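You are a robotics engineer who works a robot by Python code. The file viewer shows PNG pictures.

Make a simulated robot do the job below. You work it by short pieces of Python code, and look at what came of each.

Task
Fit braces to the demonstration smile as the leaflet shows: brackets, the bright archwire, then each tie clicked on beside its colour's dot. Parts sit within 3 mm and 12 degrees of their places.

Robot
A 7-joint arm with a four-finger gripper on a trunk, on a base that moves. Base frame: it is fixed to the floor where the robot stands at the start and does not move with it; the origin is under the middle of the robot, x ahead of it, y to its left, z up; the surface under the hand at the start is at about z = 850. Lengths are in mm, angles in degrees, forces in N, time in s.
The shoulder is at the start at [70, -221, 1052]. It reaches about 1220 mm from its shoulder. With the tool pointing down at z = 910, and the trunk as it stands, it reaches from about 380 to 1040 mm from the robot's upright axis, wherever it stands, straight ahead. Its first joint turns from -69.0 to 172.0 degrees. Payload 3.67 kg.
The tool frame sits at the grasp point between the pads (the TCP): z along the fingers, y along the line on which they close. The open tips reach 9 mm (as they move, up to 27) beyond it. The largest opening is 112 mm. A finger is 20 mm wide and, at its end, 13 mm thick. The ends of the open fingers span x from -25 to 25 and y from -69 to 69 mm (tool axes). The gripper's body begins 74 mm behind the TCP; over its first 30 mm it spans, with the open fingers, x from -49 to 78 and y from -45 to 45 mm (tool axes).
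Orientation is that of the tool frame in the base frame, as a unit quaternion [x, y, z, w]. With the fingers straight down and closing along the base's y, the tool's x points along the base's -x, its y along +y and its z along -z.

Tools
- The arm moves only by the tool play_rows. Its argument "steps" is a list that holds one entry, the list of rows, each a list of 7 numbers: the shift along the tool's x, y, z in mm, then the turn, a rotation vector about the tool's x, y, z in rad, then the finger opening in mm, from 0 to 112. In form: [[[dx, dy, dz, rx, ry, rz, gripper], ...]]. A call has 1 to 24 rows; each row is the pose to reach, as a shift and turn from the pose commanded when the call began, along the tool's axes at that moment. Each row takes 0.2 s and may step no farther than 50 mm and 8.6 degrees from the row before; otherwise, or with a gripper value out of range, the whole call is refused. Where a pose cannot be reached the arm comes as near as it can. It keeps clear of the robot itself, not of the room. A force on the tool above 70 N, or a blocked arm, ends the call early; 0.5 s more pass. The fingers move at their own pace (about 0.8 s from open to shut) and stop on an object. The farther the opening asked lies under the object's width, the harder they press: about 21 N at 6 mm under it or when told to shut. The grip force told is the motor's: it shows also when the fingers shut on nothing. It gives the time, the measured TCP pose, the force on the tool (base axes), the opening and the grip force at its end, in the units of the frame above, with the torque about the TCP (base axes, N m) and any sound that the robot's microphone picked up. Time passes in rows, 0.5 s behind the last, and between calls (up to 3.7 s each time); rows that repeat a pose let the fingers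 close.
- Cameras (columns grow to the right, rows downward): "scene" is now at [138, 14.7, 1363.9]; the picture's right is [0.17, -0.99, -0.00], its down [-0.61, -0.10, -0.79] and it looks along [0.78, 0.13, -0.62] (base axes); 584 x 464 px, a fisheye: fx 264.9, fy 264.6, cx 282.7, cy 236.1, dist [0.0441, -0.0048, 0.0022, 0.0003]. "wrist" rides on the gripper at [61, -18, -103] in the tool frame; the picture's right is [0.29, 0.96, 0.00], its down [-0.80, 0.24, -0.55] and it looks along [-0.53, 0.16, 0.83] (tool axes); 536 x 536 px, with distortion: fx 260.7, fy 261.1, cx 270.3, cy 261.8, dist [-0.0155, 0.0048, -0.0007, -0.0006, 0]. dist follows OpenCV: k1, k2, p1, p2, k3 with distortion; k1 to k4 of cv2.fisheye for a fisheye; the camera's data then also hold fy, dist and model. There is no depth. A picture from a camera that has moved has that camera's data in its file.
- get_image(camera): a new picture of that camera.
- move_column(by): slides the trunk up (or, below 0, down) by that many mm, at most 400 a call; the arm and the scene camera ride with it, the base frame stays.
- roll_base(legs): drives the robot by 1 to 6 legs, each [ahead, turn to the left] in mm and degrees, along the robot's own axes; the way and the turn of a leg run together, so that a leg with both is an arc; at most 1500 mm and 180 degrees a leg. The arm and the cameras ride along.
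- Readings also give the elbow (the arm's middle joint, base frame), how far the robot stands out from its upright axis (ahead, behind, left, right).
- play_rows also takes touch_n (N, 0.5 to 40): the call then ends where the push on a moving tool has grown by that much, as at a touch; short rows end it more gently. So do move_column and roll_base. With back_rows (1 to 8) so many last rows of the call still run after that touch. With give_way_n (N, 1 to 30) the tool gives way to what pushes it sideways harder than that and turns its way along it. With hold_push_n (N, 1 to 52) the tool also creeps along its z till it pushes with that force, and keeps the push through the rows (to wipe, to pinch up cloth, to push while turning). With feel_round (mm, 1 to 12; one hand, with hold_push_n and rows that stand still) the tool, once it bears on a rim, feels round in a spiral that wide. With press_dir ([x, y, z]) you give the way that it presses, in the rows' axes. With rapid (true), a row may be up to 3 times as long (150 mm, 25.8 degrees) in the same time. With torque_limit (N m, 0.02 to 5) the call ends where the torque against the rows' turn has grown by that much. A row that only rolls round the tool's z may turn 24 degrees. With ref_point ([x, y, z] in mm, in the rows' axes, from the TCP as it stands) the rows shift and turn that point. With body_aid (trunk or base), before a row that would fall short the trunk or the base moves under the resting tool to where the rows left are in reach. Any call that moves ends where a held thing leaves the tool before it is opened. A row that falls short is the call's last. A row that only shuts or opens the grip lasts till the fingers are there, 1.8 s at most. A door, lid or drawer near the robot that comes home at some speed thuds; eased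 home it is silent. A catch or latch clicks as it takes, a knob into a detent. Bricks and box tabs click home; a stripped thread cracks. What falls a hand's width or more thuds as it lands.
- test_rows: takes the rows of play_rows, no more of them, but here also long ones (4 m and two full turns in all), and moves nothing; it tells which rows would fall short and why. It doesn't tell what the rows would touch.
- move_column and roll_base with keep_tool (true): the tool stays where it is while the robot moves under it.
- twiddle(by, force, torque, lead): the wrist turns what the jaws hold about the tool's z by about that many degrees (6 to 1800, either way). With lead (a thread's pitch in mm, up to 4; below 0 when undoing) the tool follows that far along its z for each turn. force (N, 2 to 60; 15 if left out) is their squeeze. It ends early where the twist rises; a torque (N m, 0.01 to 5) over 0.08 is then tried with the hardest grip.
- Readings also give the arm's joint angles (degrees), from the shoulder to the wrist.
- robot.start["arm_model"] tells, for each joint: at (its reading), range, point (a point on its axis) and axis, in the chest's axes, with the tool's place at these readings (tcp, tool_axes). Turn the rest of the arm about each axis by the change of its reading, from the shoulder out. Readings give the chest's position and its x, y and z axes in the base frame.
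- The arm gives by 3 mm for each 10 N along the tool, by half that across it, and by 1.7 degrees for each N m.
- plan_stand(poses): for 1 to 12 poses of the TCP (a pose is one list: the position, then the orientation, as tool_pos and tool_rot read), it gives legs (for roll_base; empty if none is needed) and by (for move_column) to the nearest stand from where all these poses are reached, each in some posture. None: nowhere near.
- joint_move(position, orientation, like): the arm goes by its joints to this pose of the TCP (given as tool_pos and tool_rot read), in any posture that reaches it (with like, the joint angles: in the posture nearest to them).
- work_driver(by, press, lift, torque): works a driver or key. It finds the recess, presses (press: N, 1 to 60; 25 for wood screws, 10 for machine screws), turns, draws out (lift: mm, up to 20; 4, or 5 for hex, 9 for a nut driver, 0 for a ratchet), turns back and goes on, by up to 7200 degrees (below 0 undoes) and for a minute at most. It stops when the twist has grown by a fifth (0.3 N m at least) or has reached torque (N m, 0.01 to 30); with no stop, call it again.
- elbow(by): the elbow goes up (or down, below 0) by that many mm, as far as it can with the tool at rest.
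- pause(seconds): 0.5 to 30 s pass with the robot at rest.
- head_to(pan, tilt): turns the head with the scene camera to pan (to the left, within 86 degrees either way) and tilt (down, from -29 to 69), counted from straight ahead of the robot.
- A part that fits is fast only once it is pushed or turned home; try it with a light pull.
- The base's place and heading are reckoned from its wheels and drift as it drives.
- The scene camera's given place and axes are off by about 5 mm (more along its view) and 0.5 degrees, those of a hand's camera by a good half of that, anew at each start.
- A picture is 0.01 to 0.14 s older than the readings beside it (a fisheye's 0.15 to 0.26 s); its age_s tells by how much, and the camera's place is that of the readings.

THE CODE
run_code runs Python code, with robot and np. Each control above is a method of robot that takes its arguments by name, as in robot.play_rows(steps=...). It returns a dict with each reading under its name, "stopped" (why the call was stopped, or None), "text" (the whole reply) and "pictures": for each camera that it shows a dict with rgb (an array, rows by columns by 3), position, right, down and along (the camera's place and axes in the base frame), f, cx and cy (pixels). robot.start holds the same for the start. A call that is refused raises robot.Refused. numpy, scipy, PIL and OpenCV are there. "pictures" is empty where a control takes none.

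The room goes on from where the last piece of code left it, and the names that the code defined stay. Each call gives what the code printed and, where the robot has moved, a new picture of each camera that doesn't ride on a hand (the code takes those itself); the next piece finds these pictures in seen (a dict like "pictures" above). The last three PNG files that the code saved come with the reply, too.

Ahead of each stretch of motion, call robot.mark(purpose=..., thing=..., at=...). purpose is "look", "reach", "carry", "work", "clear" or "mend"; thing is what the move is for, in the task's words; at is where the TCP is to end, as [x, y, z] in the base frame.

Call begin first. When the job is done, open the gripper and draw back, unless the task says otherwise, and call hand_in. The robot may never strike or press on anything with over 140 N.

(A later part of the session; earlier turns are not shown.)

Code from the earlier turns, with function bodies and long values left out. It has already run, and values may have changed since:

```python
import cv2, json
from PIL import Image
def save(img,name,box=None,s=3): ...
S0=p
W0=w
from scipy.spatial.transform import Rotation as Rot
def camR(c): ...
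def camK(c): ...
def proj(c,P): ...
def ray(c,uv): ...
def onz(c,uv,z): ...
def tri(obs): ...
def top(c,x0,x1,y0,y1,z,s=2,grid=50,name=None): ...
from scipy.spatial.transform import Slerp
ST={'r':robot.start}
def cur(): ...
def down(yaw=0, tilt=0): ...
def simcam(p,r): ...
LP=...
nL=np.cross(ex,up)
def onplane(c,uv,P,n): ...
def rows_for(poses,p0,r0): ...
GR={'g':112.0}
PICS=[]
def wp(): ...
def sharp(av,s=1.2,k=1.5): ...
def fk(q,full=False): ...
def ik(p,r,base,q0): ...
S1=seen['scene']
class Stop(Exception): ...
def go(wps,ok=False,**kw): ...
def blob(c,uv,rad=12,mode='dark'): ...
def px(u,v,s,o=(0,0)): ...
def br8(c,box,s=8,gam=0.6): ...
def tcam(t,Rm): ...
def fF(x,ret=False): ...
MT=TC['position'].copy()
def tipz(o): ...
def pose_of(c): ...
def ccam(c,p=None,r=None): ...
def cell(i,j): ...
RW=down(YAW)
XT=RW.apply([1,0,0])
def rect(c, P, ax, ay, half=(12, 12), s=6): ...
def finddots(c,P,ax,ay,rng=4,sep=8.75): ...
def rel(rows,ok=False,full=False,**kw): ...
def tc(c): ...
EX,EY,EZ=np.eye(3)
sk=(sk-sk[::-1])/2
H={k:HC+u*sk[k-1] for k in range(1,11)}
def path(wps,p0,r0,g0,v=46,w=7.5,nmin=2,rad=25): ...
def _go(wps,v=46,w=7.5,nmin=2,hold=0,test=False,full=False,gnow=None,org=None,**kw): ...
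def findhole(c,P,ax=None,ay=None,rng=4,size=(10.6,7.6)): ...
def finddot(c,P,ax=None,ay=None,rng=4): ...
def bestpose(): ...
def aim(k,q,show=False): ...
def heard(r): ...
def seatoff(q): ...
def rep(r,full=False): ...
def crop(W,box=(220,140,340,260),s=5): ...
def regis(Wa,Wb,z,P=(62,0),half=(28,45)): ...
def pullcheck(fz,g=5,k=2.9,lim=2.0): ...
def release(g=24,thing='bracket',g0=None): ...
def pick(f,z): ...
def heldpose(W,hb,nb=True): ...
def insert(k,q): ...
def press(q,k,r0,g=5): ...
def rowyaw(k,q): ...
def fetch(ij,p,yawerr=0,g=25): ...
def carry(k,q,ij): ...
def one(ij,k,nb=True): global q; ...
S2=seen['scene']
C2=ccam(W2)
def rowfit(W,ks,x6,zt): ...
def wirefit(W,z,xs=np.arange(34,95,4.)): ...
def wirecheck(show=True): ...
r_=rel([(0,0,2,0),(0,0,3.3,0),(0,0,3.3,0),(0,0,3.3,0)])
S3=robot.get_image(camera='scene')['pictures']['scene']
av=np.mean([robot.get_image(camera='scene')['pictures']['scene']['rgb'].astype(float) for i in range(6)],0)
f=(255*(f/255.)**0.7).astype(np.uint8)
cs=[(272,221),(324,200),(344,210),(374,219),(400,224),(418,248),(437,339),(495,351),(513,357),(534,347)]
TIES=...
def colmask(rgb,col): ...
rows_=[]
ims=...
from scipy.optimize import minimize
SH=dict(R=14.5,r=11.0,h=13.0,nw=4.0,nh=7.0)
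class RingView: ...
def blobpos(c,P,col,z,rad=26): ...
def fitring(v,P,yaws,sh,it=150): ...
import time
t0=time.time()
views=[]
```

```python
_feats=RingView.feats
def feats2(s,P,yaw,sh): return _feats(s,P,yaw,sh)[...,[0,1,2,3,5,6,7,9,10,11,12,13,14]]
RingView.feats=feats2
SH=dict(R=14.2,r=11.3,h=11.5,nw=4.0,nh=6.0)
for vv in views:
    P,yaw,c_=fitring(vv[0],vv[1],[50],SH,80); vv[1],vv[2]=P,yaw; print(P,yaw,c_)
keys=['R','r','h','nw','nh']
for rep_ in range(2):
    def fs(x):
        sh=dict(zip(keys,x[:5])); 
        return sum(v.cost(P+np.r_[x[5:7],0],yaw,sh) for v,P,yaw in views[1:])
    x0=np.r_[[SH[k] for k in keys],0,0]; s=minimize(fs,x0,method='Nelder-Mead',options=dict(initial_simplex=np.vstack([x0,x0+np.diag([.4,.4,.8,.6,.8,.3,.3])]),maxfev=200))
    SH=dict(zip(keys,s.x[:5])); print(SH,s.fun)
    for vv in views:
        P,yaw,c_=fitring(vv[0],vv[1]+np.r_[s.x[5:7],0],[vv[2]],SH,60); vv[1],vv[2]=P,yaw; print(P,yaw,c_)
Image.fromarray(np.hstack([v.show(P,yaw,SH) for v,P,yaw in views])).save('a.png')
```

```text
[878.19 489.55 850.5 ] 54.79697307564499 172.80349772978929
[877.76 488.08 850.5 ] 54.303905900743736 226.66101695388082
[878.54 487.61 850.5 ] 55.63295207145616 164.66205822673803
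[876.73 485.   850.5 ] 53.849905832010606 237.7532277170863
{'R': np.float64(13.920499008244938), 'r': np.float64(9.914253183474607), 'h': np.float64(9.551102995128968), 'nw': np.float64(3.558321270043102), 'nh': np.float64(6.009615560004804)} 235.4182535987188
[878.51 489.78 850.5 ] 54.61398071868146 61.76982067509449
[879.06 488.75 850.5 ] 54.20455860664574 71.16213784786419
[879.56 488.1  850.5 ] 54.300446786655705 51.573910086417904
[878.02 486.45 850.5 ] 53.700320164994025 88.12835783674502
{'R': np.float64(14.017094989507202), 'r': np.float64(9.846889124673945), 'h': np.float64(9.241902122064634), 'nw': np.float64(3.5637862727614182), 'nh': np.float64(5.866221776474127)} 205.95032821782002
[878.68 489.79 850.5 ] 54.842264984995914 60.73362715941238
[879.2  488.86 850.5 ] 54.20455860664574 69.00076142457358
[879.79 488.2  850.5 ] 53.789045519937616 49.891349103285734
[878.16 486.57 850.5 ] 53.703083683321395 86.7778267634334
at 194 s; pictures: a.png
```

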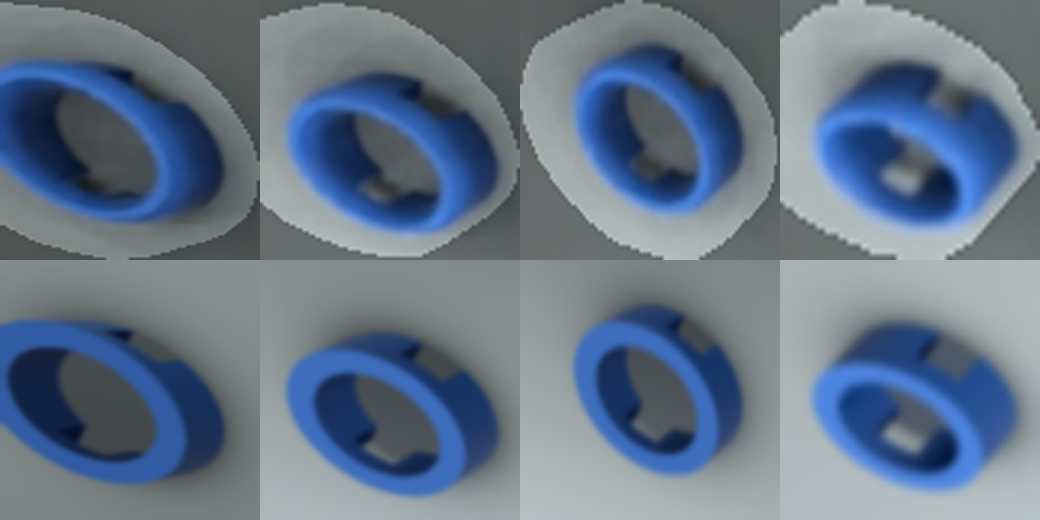

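```python
SH=dict(R=14.0,r=9.9,h=9.4,nw=3.56,nh=5.9)
EST={}; ims=[]
Sav=dict(S3); Sav['rgb']=av
for nm,xy in TIES.items():
    vs=[('S0',S0,0.55),('S1',S1,0.55),('S2',S2,0.55)]
    if nm in('B4','B5','B6','B1'): vs.append(('W2',C2,0.9))
    if nm[0]=='G': vs.append(('W0',ccam(W0),0.9))
    tot=0; out=[]
    for lab,C,bl_ in vs:
        try:
            u=proj(C,[*xy,856.]); 
            im=rect(C,[xy[0],xy[1],856],EX,EY,(26,26),2); m=colmask(im,nm[0]); m=m>0.5*m.max()
            pts=np.argwhere(m); P=np.r_[np.array(xy)+pts.mean(0)/2-26,850.5]
            v=RingView(C,P,22,ss=4 if lab[0]=='S' else 3,blur=bl_)
            P,yaw,c_=fitring(v,P,np.arange(0,180,10),SH,60)
            cs=np.array([v.cost(P,y,SH) for y in np.arange(0,180,10)])
            out.append((lab,P[:2].round(1).tolist(),round(yaw%180),round(float(np.median(cs)/c_),2)))
            if lab[0]=='W': ims.append(v.show(P,yaw,SH,170))
        except Exception as e: out.append((lab,str(e)[:30]))
    EST[nm]=out; print(nm,out)
Image.fromarray(np.hstack(ims)).save('a.png')
# back wall and the leaflet's left edge
print('wall',onz(C2,[px(305,183,2),px(500,372,2),px(640,500,2)],850.5),onz(S1,[(266,172),(330,192),(430,229)],850.5))
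e=[px(420,0,2),px(305,183,2),px(0,640,2)]
print('leaflet edge',onplane(C2,e,LP.mean(0),nL), tri([(S0,(327.5,222)),(S1,px(822,373,3,(150,150)))]))
```

```text
B1 [('S0', [876.4, 494.7], 58, 1.5), ('S1', [883.9, 490.9], 55, 1.28), ('S2', [885.5, 456.6], 103, 1.62), ('W2', [864.8, 476.5], 41, 1.11)]
B2 [('S0', [1100.4, 402.1], 95, 1.06), ('S1', [1106.8, 395.7], 149, 1.13), ('S2', [1109.9, 396.8], 121, 1.11)]
B3 [('S0', [1076.5, 314.9], 164, 1.07), ('S1', [1080.4, 307.1], 57, 1.02), ('S2', [1080.6, 307.5], 120, 1.1)]
B4 [('S0', [1077.9, 197.7], 7, 1.3), ('S1', [1085.9, 190.5], 14, 1.25), ('S2', [1085.7, 190.1], 94, 1.04), ('W2', [1075.6, 189.7], 14, 1.95)]
B5 [('S0', [1100.2, 107.2], 49, 1.06), ('S1', [1103.4, 99.4], 12, 1.39), ('S2', [1103.6, 98.8], 14, 1.5), ('W2', [1092.3, 100.1], 13, 2.11)]
B6 [('S0', [994.1, 22.7], 106, 1.36), ('S1', [997.7, 15.3], 132, 1.11), ('S2', [997.2, 15.2], 120, 1.25), ('W2', [1008.7, 2.3], 3, 1.02)]
G1 [('S0', [679.7, -75.9], 107, 1.23), ('S1', [682.0, -81.1], 100, 1.31), ('S2', [682.1, -81.5], 108, 1.17), ('W0', [674.7, -72.4], 110, 1.15)]
G2 [('S0', [704.5, -237.3], 83, 1.15), ('S1', [705.5, -243.2], 69, 1.05), ('S2', [705.9, -243.7], 80, 1.12), ('W0', [697.8, -232.5], 140, 1.03)]
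G3 [('S0', [703.8, -292.7], 56, 1.14), ('S1', [705.0, -299.2], 89, 1.13), ('S2', [704.2, -299.3], 90, 1.11), ('W0', [695.9, -286.9], 35, 1.04)]
G4 [('S0', [762.4, -369.6], 53, 1.12), ('S1', [761.4, -376.0], 115, 1.17), ('S2', [736.1, -356.7], 179, 1.11), ('W0', [752.0, -362.7], 110, 1.12)]
wall [[1129.35  -10.22  850.5 ]
 [1161.47  158.65  850.5 ]
 [1197.6   399.53  850.5 ]] [[1216.11  733.31  850.5 ]
 [1186.28  401.87  850.5 ]
 [1140.51  -14.41  850.5 ]]
leaflet edge [[ 929.45  -19.98  979.56]
 [ 944.64  -22.27 1014.07]
 [ 979.63  -29.95 1094.21]] (array([868.22, -12.24, 865.54]), [array([ 0.7, -0.7]), array([-1. ,  0.6])])
at 194 s; pictures: a.png
```

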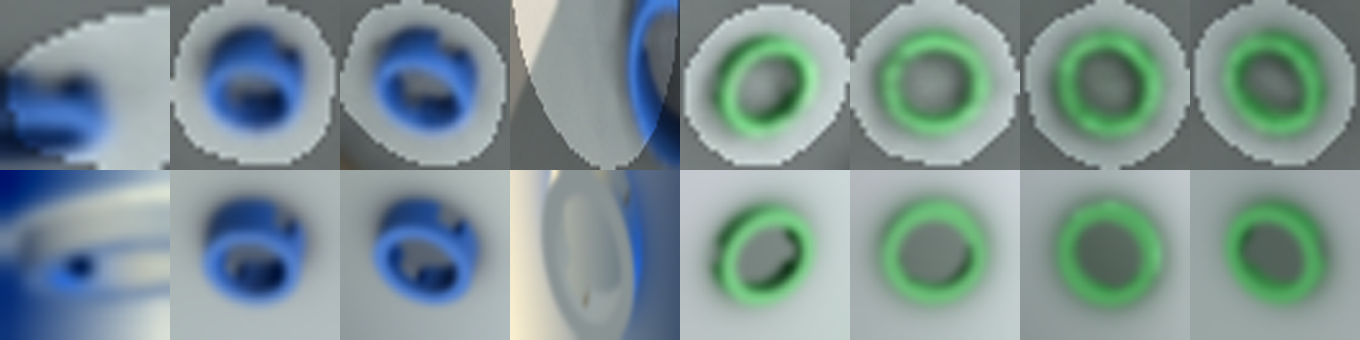

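```python
release(16,'bright archwire')
W=wirecheck(); Wrel=W
p,r=pose_of(W)
tg=np.array([879,488.5,905.]); Rt=down(54.2)
robot.mark(purpose='reach',thing='blue tie',at=[*tg[:2],883])
d=tg-p; d[2]=0; u=d/np.linalg.norm(d)
b=p+u*25; b[2]=956; c=tg-u*40; c[2]=940
r_=go([(p+[0,0,24],RW,18),(b,RW,24),(c,Rt,42),(tg+[0,0,12],Rt,42),(tg,Rt,42)],org=(p,RW))
WT=wp(); save(WT['rgb'],'a.png',(0,0,536,400),2.5); print(pose_of(WT)[0],tg)
```

```text
t 195.0 p [669.3, 201.8, 918.6] F [-0.2, 0.2, 0.3] open 16.1 grip 0.0  
Traceback (most recent call last):
  File "code68", line 9, in wirecheck
    zt2,x6,b,D=rowfit(W,(7,6,5),XL+22.2,zt); print('zt',round(zt,2),round(zt2,2),'centre x',round(x6+0.3-22.2,2),'row slope',round(np.degrees(b[0]),2),'row y',round(np.polyval(b,15)+33.3,2))
               ~~~~~~^^^^^^^^^^^^^^^^^^^^^^
  File "code67", line 5, in rowfit
    D=np.array([finddot(T,[x6-(sk[k-1]-sk[5]),-33.3,zt+3.8])['P'] for k in ks]); s_=np.array([-(sk[k-1]-sk[5]) for k in ks])
                ~~~~~~~^^^^^^^^^^^^^^^^^^^^^^^^^^^^^^^^^^^^^
  File "code24", line 23, in finddot
    f=least_squares(lambda x:np.hypot(*(pts-x[:2]).T)-x[2],[cy/s-Hh,cx/s-Hh,5.3],loss='soft_l1',f_scale=0.1)
  File "code24", line 23, in <lambda>
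    f=least_squares(lambda x:np.hypot(*(pts-x[:2]).T)-x[2],[cy/s-Hh,cx/s-Hh,5.3],loss='soft_l1',f_scale=0.1)
                                        ~~~^~~~~~
ValueError: operands could not be broadcast together with shapes (0,) (2,)
at 195 s; pictures: scene
```

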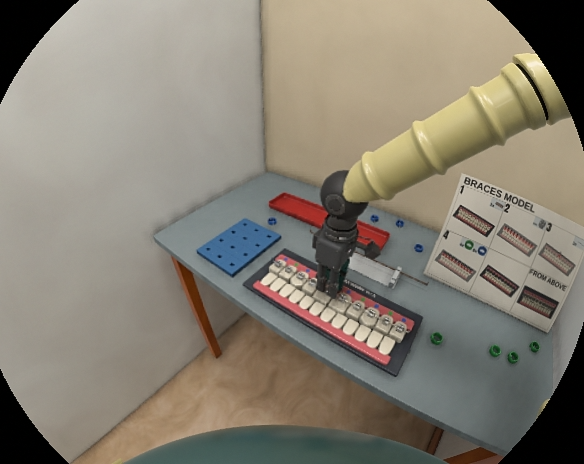

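```python
W=PICS[-1]; Wrel=W; save(W['rgb'],'b.png',(200,60,360,260),5)
p,r=pose_of(W)
tg=np.array([879,488.5,905.]); Rt=down(54.2)
robot.mark(purpose='reach',thing='blue tie',at=[*tg[:2],883])
d=tg-p; d[2]=0; u=d/np.linalg.norm(d)
b=p+u*25; b[2]=956; c=tg-u*40; c[2]=940
r_=go([(p+[0,0,26],RW,18),(b,RW,24),(c,Rt,42),(tg+[0,0,12],Rt,42),(tg,Rt,42)],org=(p,RW))
WT=wp(); save(WT['rgb'],'a.png',(0,0,536,400),2.5); print(pose_of(WT)[0],tg)
```

```text
t 198.2 p [881.9, 487.0, 904.6] F [-0.1, -0.7, -0.7] open 41.9 grip 0.2  
[882.3  487.24 905.23] [879.  488.5 905. ]
at 198 s; pictures: scene, b.png, a.png
```

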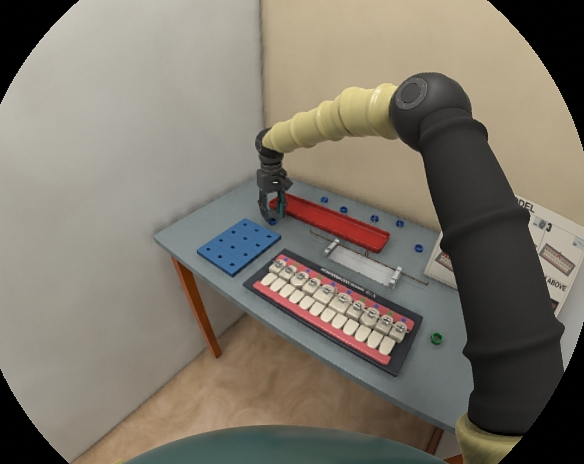

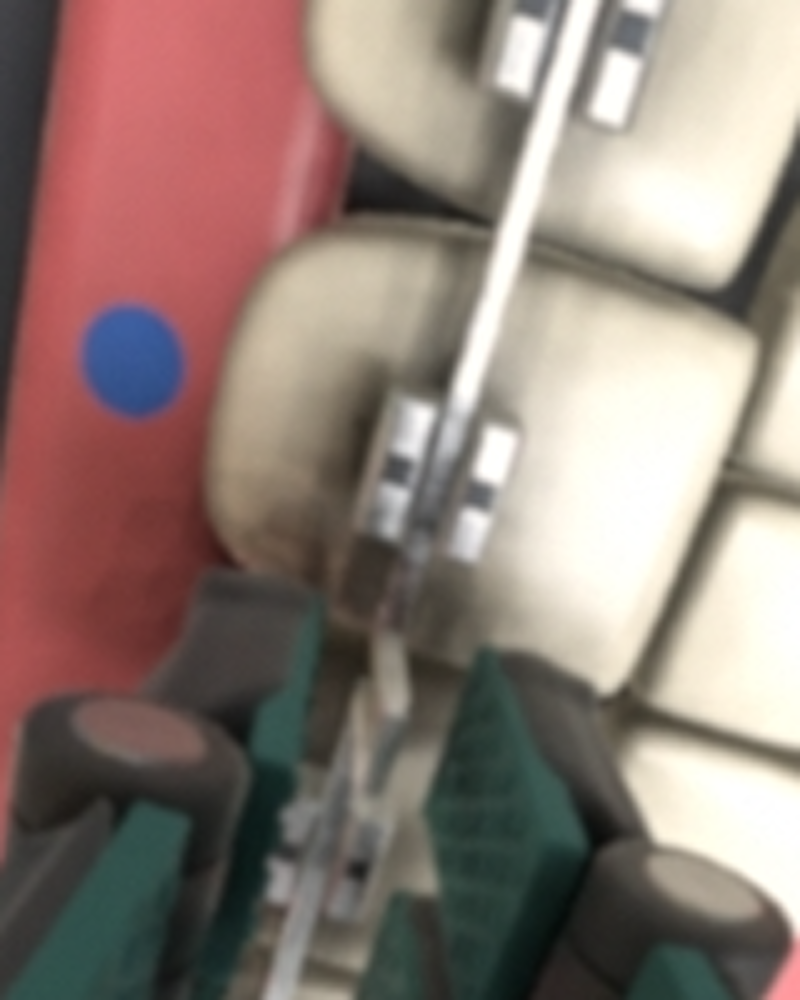

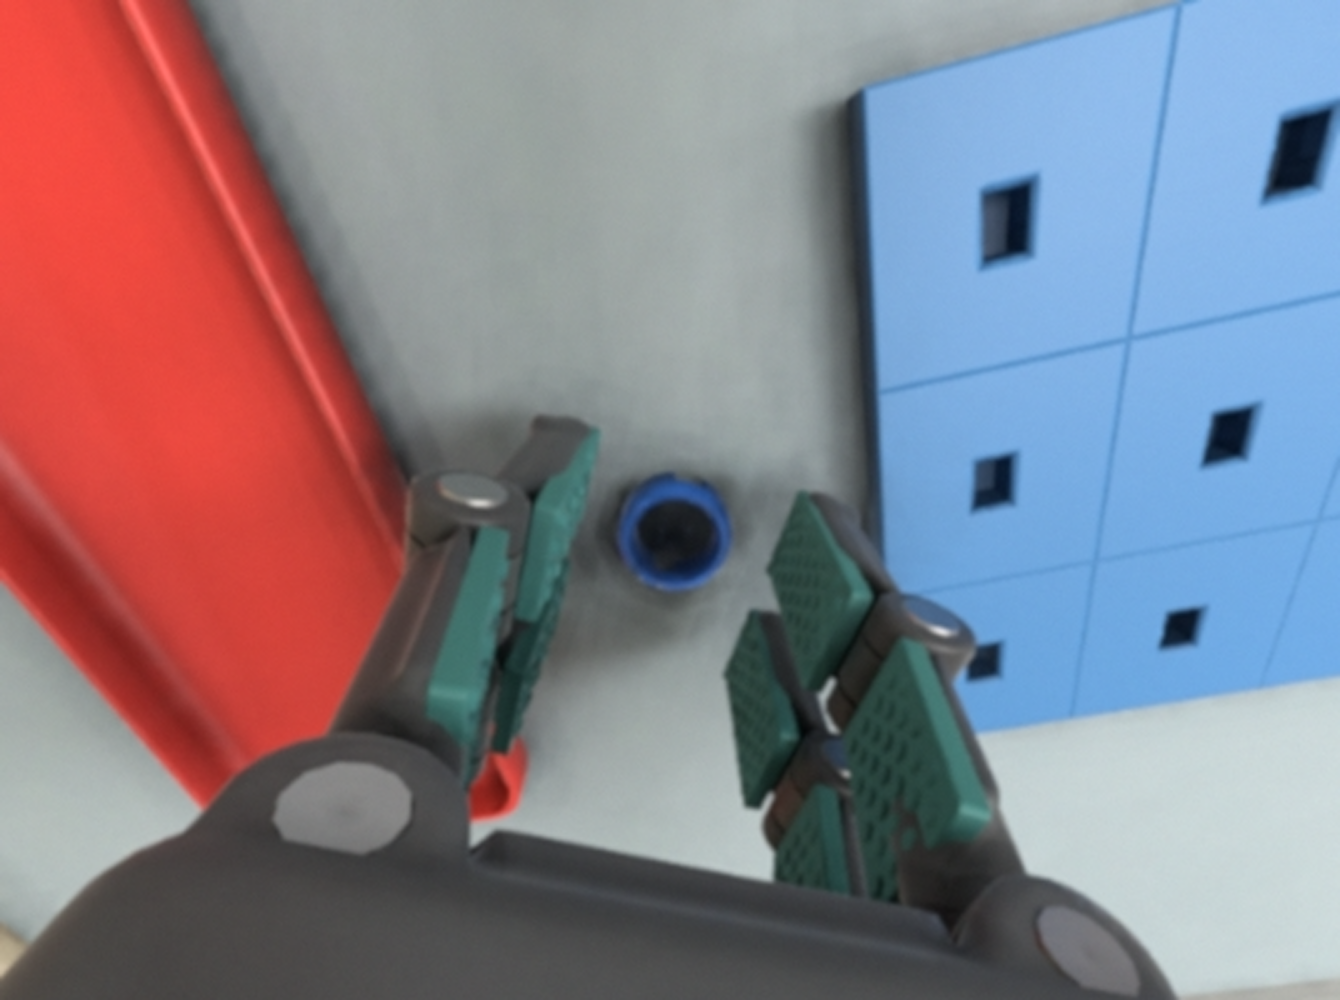

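```python
ZT=850.5
def ringtool(W,col,P0,z,yaws=(0,),rad=19,valid=None,show='a.png',it=90,search=True):
    T=tc(W); P=np.array([P0[0],P0[1],z],float)
    if search:
        im=rect(T,[P[0],P[1],z-5],EX,EY,(26,26),2); m=colmask(im,col)>(0.6 if col=='B' else 0.42)
        n,lab,st,ce=cv2.connectedComponentsWithStats(m.astype(np.uint8)); k=1+st[1:,4].argmax()
        pts=np.argwhere(lab==k); P[:2]+=(pts.min(0)+pts.max(0))/4-26
    v=RingView(T,P,rad,ss=3,blur=0.9,up=(0,0,-1),valid=valid)
    P,yaw,c_=fitring(v,P,list(yaws),SH,it)
    cs=[v.cost(P,yaw+d,SH) for d in (-20,-6,0,6,20,90)]
    if show: Image.fromarray(np.hstack(np.split(v.show(P,yaw,SH,400),2))).save(show)
    print('ring',P,'yaw',round(yaw,1),'cost',np.round(cs,1)); return P,yaw,v
p,r=pose_of(WT); z=p[2]-ZT
g=onplane(tc(WT),[px(863,91,2.5),px(1181,4,2.5),px(880,392,2.5),px(1130,339,2.5),px(1096,561,2.5)],np.array([0,0,z-10.5]),EZ)
print(z,np.linalg.norm(g[0]-g[1]),np.linalg.norm(g[0]-g[2]),np.linalg.norm(g[2]-g[3]),np.linalg.norm(g[1]-g[3]),np.linalg.norm(g[3]-g[4]))
P,yaw,v=ringtool(WT,'B',(0,0),z)
```

```text
54.72841102969926 52.837932571106464 51.70161981580854 52.196056033561554 52.04981859736321 52.346606748247986
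ring [-1.45  1.91 54.73] yaw -1.8 cost [91.8 83.8 81.7 82.7 88.2 84.6]
at 198 s; pictures: a.png
```

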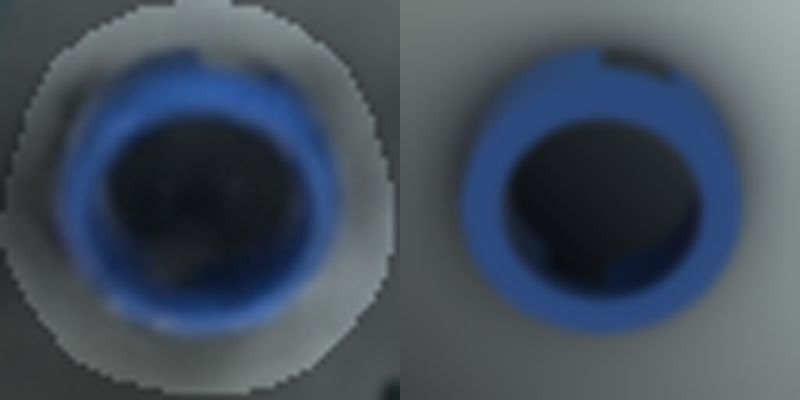

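```python
def picktie(P,yaw,z,x0=0,g0=42,gc=18,zt=33.0):
    dx,dy,dz=P[0]-x0,P[1],z-zt; a=np.radians(yaw)
    r=rel([(dx*0.8,dy*0.8,dz*0.45,0,0,a*0.8,g0-2),(dx,dy,dz*0.85,0,0,a,g0-4),(dx,dy,dz,0,0,a,g0-6),(dx,dy,dz,0,0,a,gc),(dx,dy,dz,0,0,a,gc)])
    print(r['ft_torque']); return wp()
WK=picktie(P,-1.0,54.3); save(WK['rgb'],'b.png',(200,140,360,300),6); print(pose_of(WK)[0])
g=onplane(tc(WK),[px(863,91,2.5)],np.array([0,0,z-10.5]),EZ)
save(WK['rgb'],'a.png',(0,0,536,400),2.5)
```

```text
t 199.8 p [881.3, 488.0, 885.1] F [-0.16, 0.04, 0.59] open 26.2 grip 20.8  
[0.02, 0.04, 0.02]
[881.35 488.34 885.53]
at 200 s; pictures: scene, b.png, a.png
```

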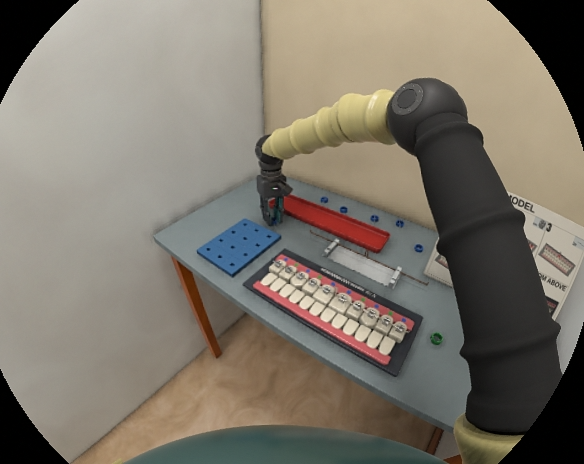

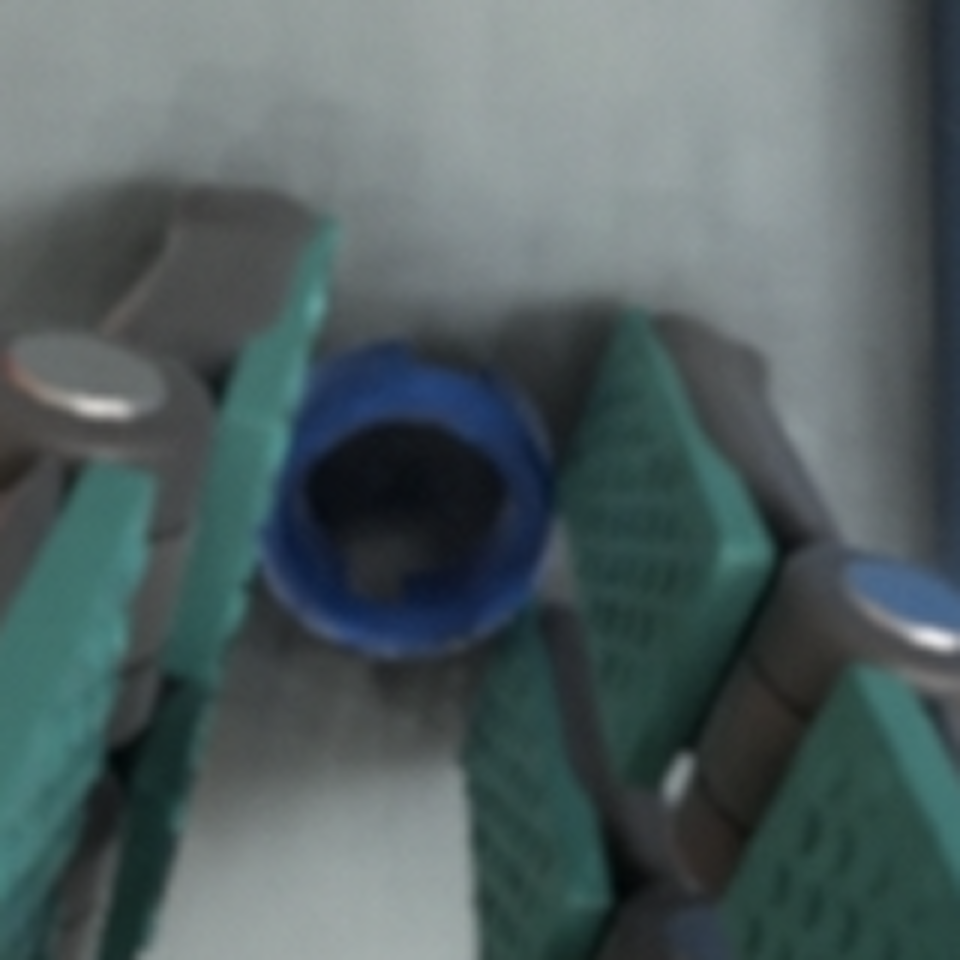

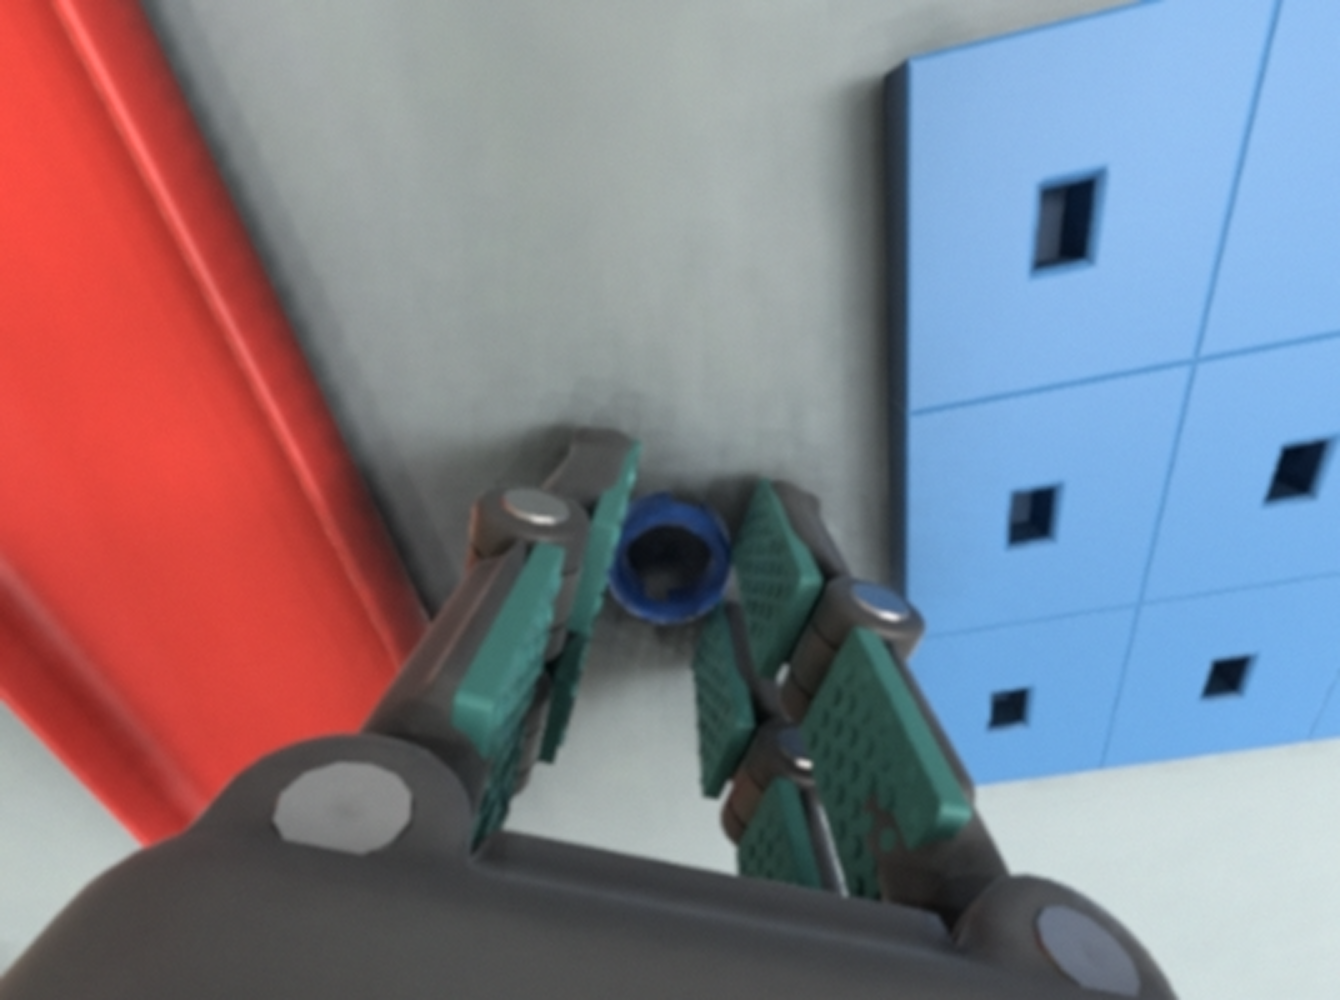

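```python
z=35.0
g=onplane(tc(WK),[px(910,59,2.5),px(909,413,2.5),px(1196,360,2.5),px(1140,604,2.5),px(905,639,2.5)],np.array([0,0,z-10.5]),EZ)
ds=[np.linalg.norm(g[0]-g[1]),np.linalg.norm(g[1]-g[2]),np.linalg.norm(g[2]-g[3]),np.linalg.norm(g[3]-g[4])]; print(ds)
zr=MT[2]+(z-10.5-MT[2])*52/np.mean(ds)+10.5; print(zr)
def padmask(W):
    # keep what is not finger: the strip between the pads
    m=np.zeros((536,536),np.uint8)
    cv2.fillPoly(m,[np.array([(258,160),(304,172),(293,215),(291,238),(278,252),(276,275),(237,275),(244,228),(252,200)],np.int32)],1); return m>0
VM=padmask(WK)
Pq,yq,v=ringtool(WK,'B',(0,0),zr,valid=VM,search=False)
```

```text
[np.float64(52.22618689688891), np.float64(52.73747518297999), np.float64(52.710403752682225), np.float64(53.39294611974606)]
33.10760230908265
ring [ 0.79 -0.45 33.11] yaw 0.8 cost [78.  69.9 68.1 69.8 76.3 74.1]
at 200 s; pictures: a.png
```

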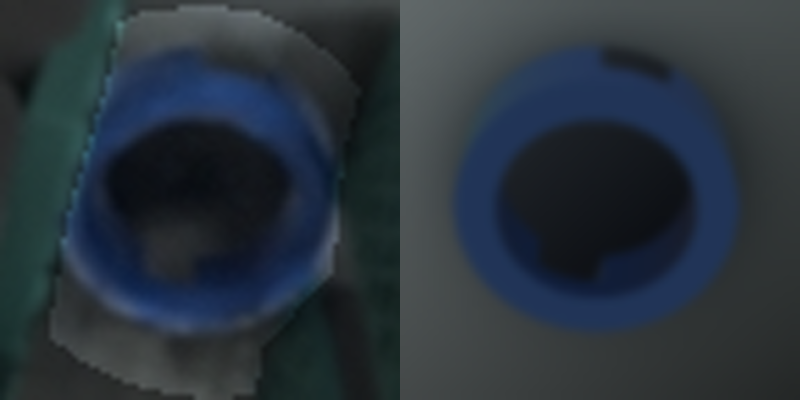

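```python
def carrytie(k,zr,x0=0,zc=948,org=None,Rk=None,via=None,**kw):
    p,r=org if org is not None else pose_of(PICS[-1])
    Rk=RW if Rk is None else Rk
    tg=H[k]+np.array([0.3,1.2,0])-x0*XT; tg[2]=875.3+12+4+zr
    robot.mark(purpose='carry',thing='tie',at=[*tg[:2],round(875.3+2+zr,1)])
    d=tg-p; d[2]=0; u=d/np.linalg.norm(d)
    b=p+u*25; b[2]=zc-8; c=tg-u*30; c[2]=zc
    sl=Slerp([0,1],Rot.concatenate([r,Rk]))
    wps=[(p+[0,0,25],r,GR['g']),(b,sl(0.1),GR['g'])]+(via or [])+[(c,Rk,GR['g']),(tg+[0,0,13],Rk,GR['g']),(tg,Rk,GR['g'])]
    r_=go(wps,org=(p,r),**kw)
    if r_ and heard(r_): raise Stop(heard(r_))
def aimtie(k,q,show=True):
    W=wp(); T=tc(W); p,r=pose_of(W); zt=p[2]-875.3; z0=zt
    L1=sk[k-1]-sk[k]; L2=sk[k-1]-sk[k+1]
    d1=finddot(T,[q[0]+L1,-33.3,zt+3.8],rng=6); d2=finddot(T,[d1['P'][0]+L2-L1,d1['P'][1],zt+3.8])
    dd=np.linalg.norm(d1['P']-d2['P']); zv=MT[2]+(zt+3.8-MT[2])*(L2-L1)/dd-3.8+1.2
    if abs(zv-zt)<3: zt=0.5*zt+0.5*zv
    d1=finddot(T,[*d1['P'][:2],zt+3.2]); d2=finddot(T,[*d2['P'][:2],zt+3.2])
    sl=(d2['P'][1]-d1['P'][1])/(L2-L1)
    hx=np.mean([d1['P'][0]-L1+0.2,d2['P'][0]-L2+0.1]); hy=d1['P'][1]-sl*L1+33.2
    e=np.array([hx-q[0],hy-q[1],zt-2-q[2]])
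    print('zt',round(z0,2),round(zv,2),'d1',d1['P'][:2]-[L1,-33.2],d1['n'],'d2',d2['P'][:2]-[L2,-33.2],d2['n'],'slope',round(np.degrees(sl),2),'err',e)
    if show: save(W['rgb'],'a.png',(170,0,400,300),4)
    return e,np.degrees(sl)
qr=np.array([0.2,-0.25,34.5])
carrytie(1,qr[2])
e,sl=aimtie(1,qr)
```

```text
t 202.3 p [689.7, 357.3, 927.8] F [0.9, 1.1, 5.6] open 26.2 grip 19.9  
zt 52.52 51.51 d1 [ 4.74 -2.09] 36 d2 [ 4.99 -2.04] 36 slope 0.07 err [ 4.81 -1.88 15.52]
at 202 s; pictures: scene, a.png
```

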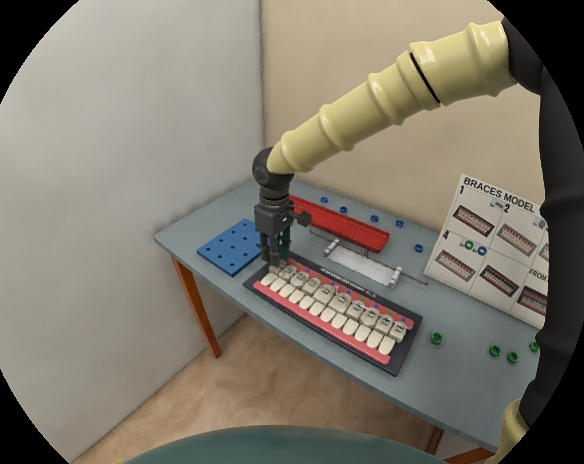

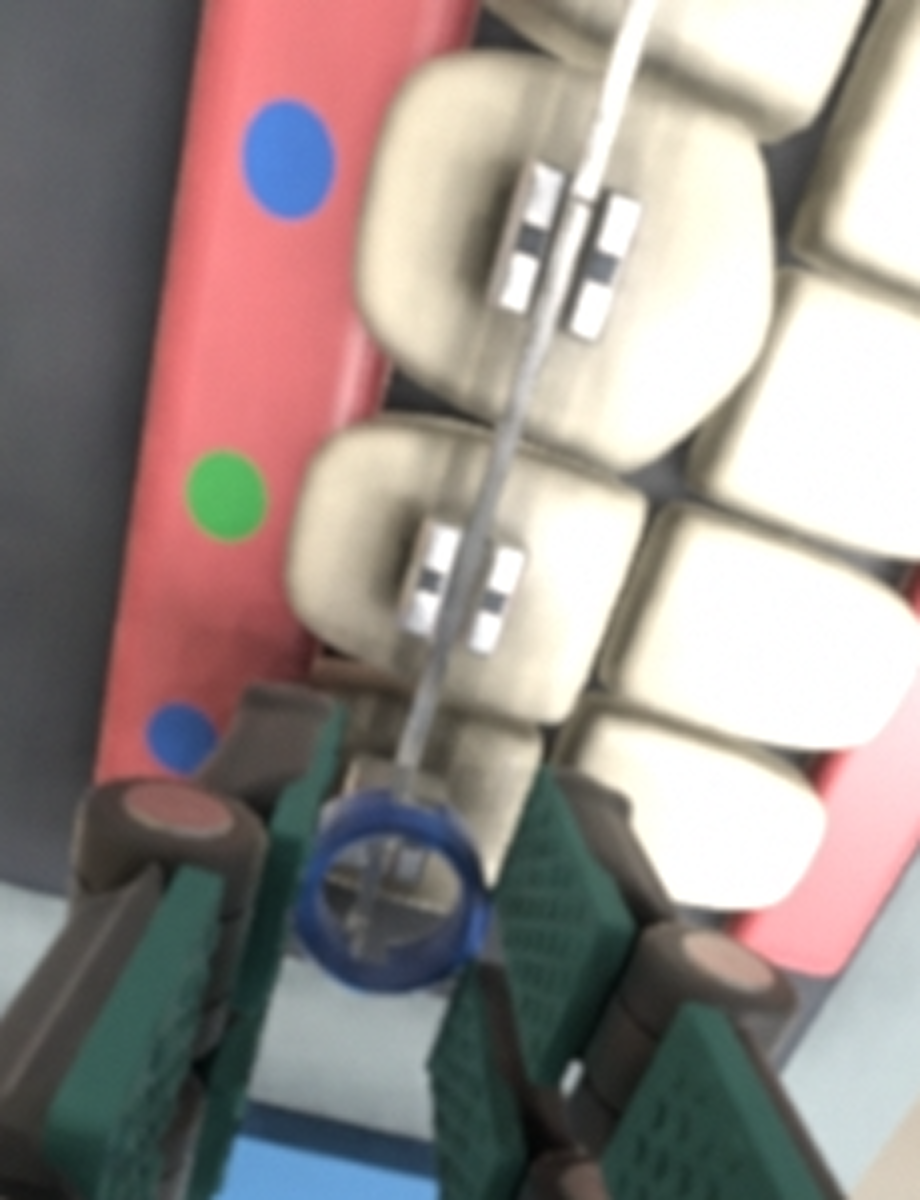

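```python
print(ST['r']['ft_torque'])
r_=rep(robot.pause(seconds=0.5)); print(r_['ft_torque'])
W=wp()
Image.fromarray(np.hstack([br8(WK,(230,180,310,270),8,0.7),br8(W,(230,180,310,270),8,0.7)])).save('a.png')
S3=robot.get_image(camera='scene')['pictures']['scene']; save(sharp(S3['rgb'].astype(float),1.0,1.0),'b.png',(250,235,310,290),14)
Pq,yq,v=ringtool(W,'B',(0,0),34.5,valid=VM,search=False,show='c.png')
```

```text
[0.12, -0.1, 0.02]
t 203.0 p [689.6, 358.3, 926.8] F [0.56, 0.76, 4.61] open 26.2 grip 20.8  
[0.08, -0.04, -0.01]
ring [-0.06  0.6  34.5 ] yaw 1.6 cost [197.6 183.6 182.1 183.1 183.9 183. ]
at 203 s; pictures: scene, a.png, b.png, c.png
```

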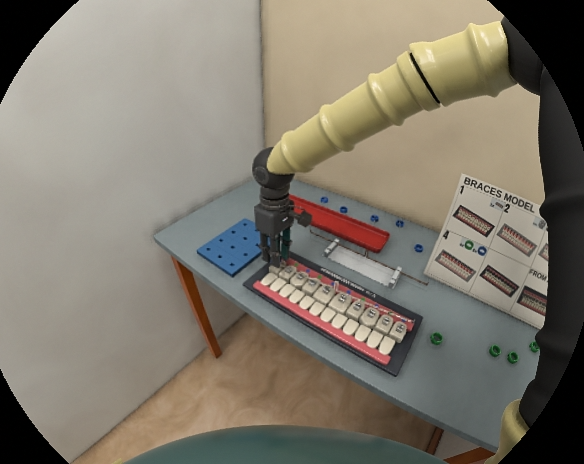

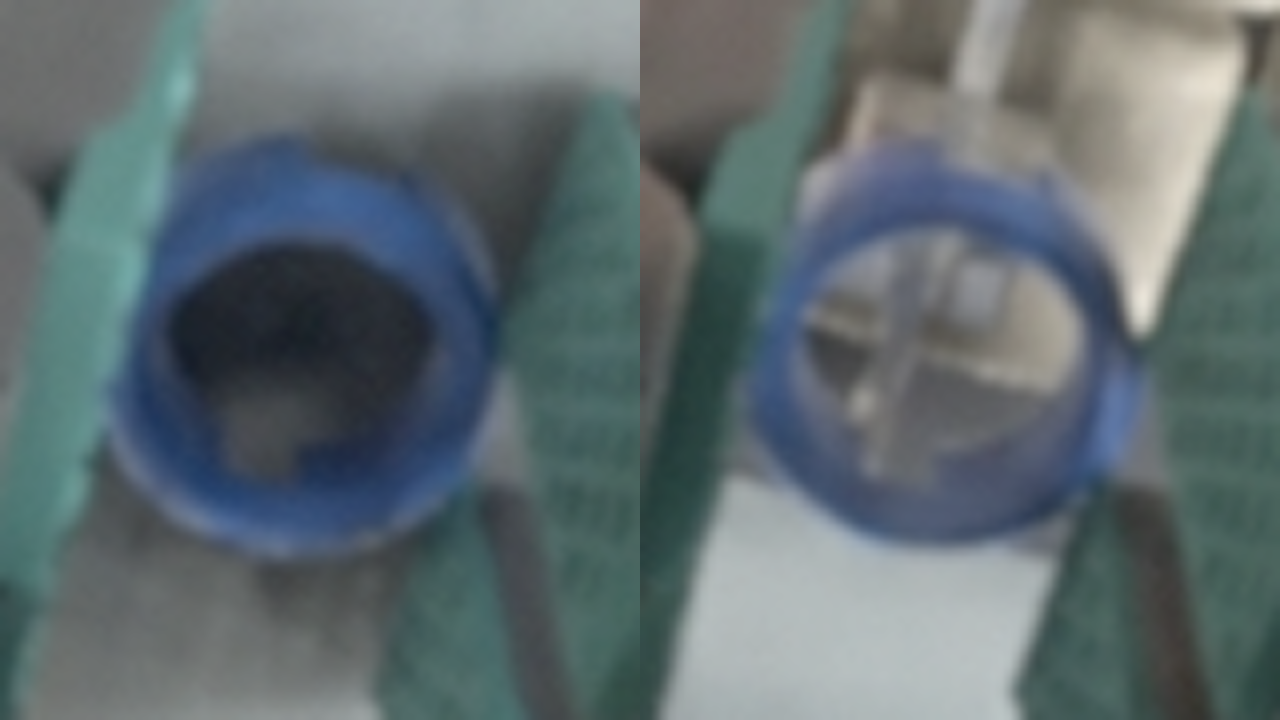

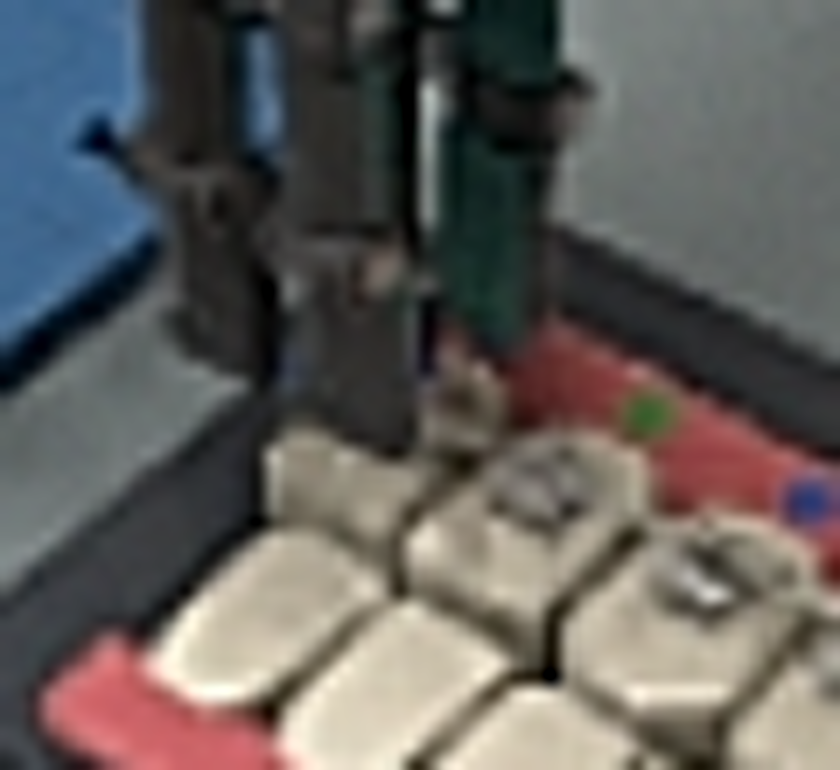

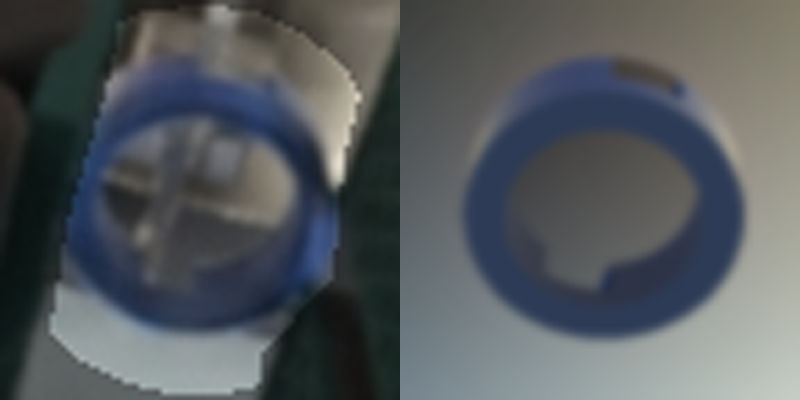

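```python
def savg(n=5):
    cs=[robot.get_image(camera='scene')['pictures']['scene'] for i in range(n)]
    c=dict(cs[0]); c['rgb']=np.mean([x['rgb'].astype(float) for x in cs],0).astype(np.float32); return c
Sx=savg(); save(sharp(Sx['rgb'].astype(float),1.0,1.0),'a.png',(255,240,425,360),8)
save(W['rgb'],'b.png',(200,0,380,200),5)
```

```text
at 203 s; pictures: a.png, b.png
```

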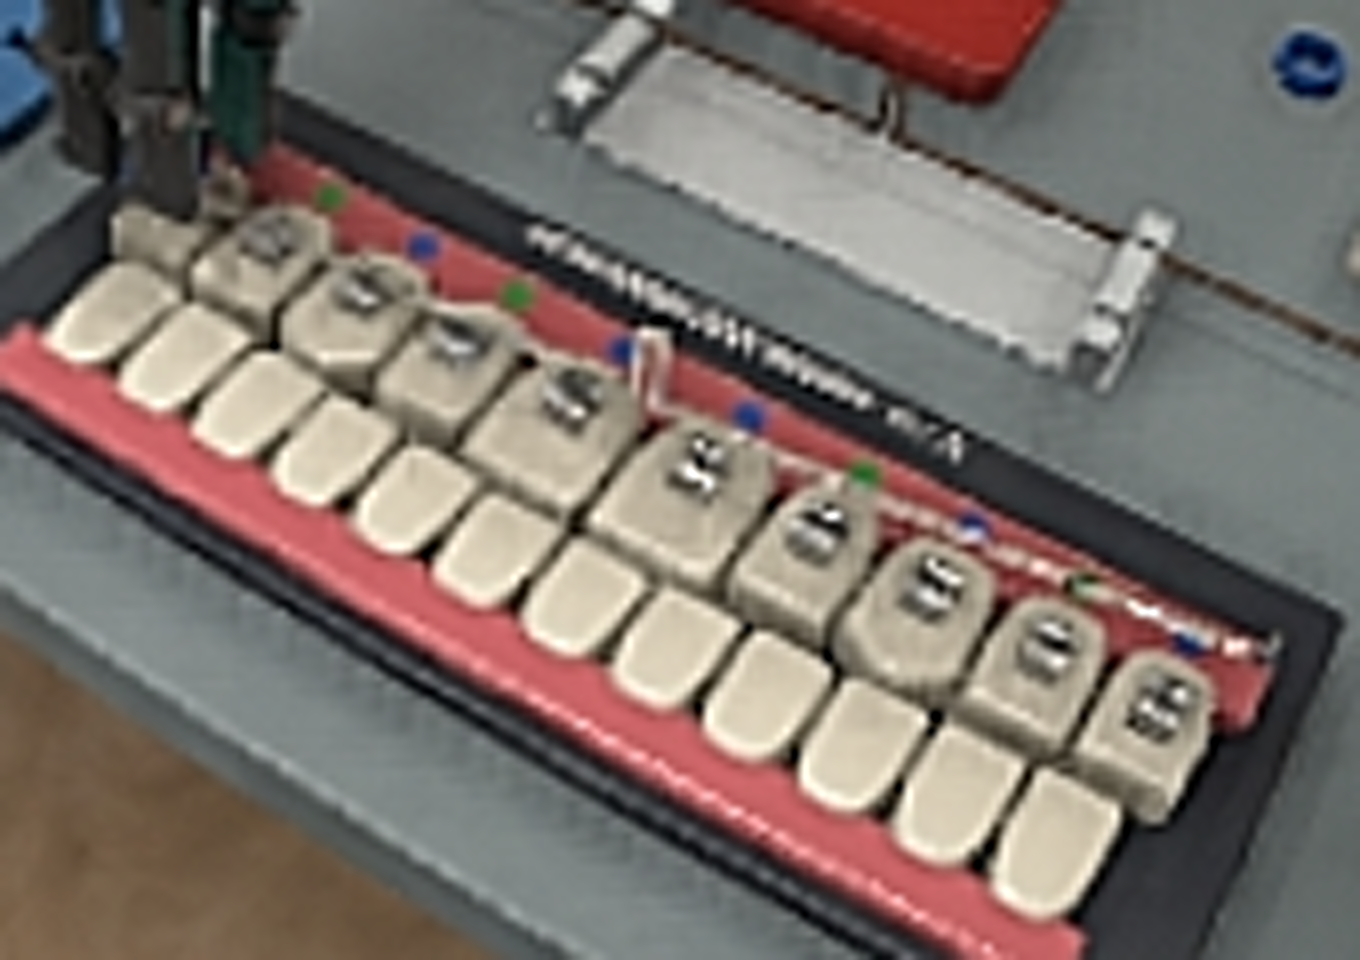

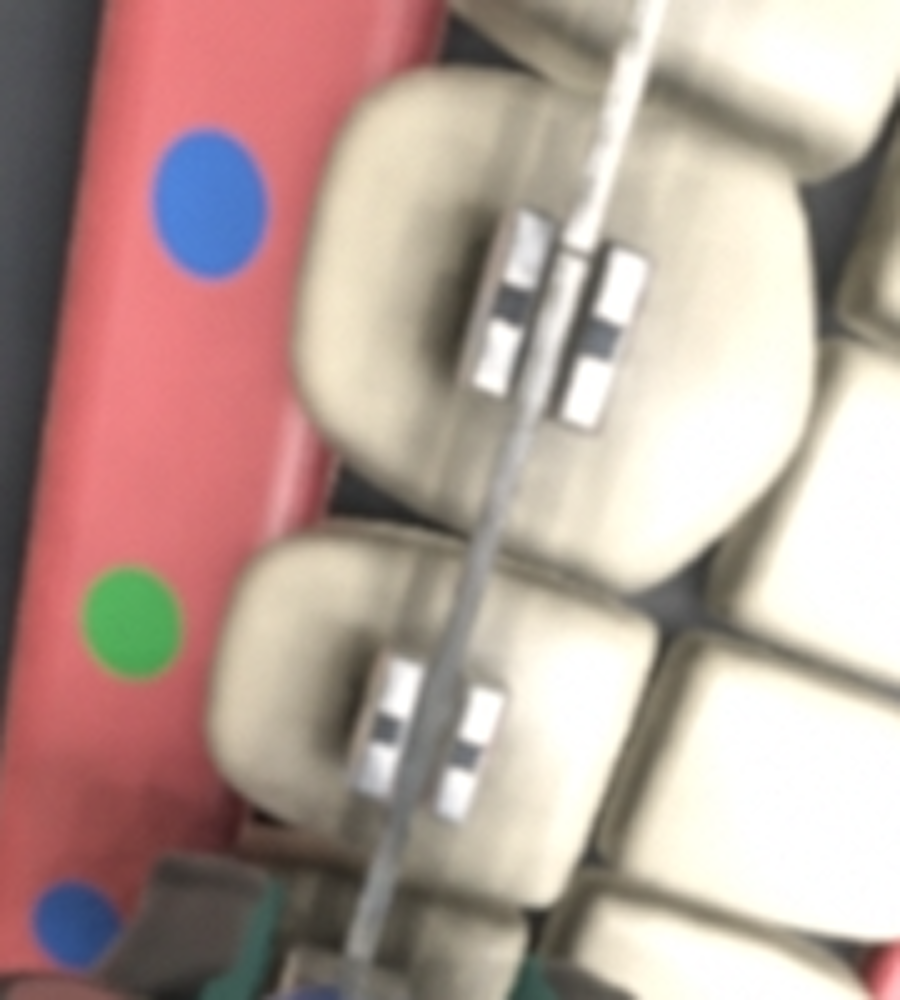

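```python
robot.mark(purpose='mend',thing='bright archwire',at=[float(v) for v in cur()[0]+[0,0,5]])
r_=rel([(0,0,-0.5*i,18) for i in range(1,11)]); print(r_['ft_torque'])
Sx=savg(); save(sharp(Sx['rgb'].astype(float),1.0,1.0),'b.png',(255,240,425,360),8)
e,sl=aimtie(1,qr)
```

```text
t 205.2 p [690.3, 356.0, 929.9] F [0.1, 0.1, -0.5] open 26.2 grip 20.7  
[-0.01, 0.01, 0.03]
zt 55.34 55.79 d1 [ 2.78 -1.81] 36 d2 [ 2.87 -1.72] 36 slope 0.14 err [ 2.77 -1.64 19.06]
at 205 s; pictures: scene, b.png, a.png
```

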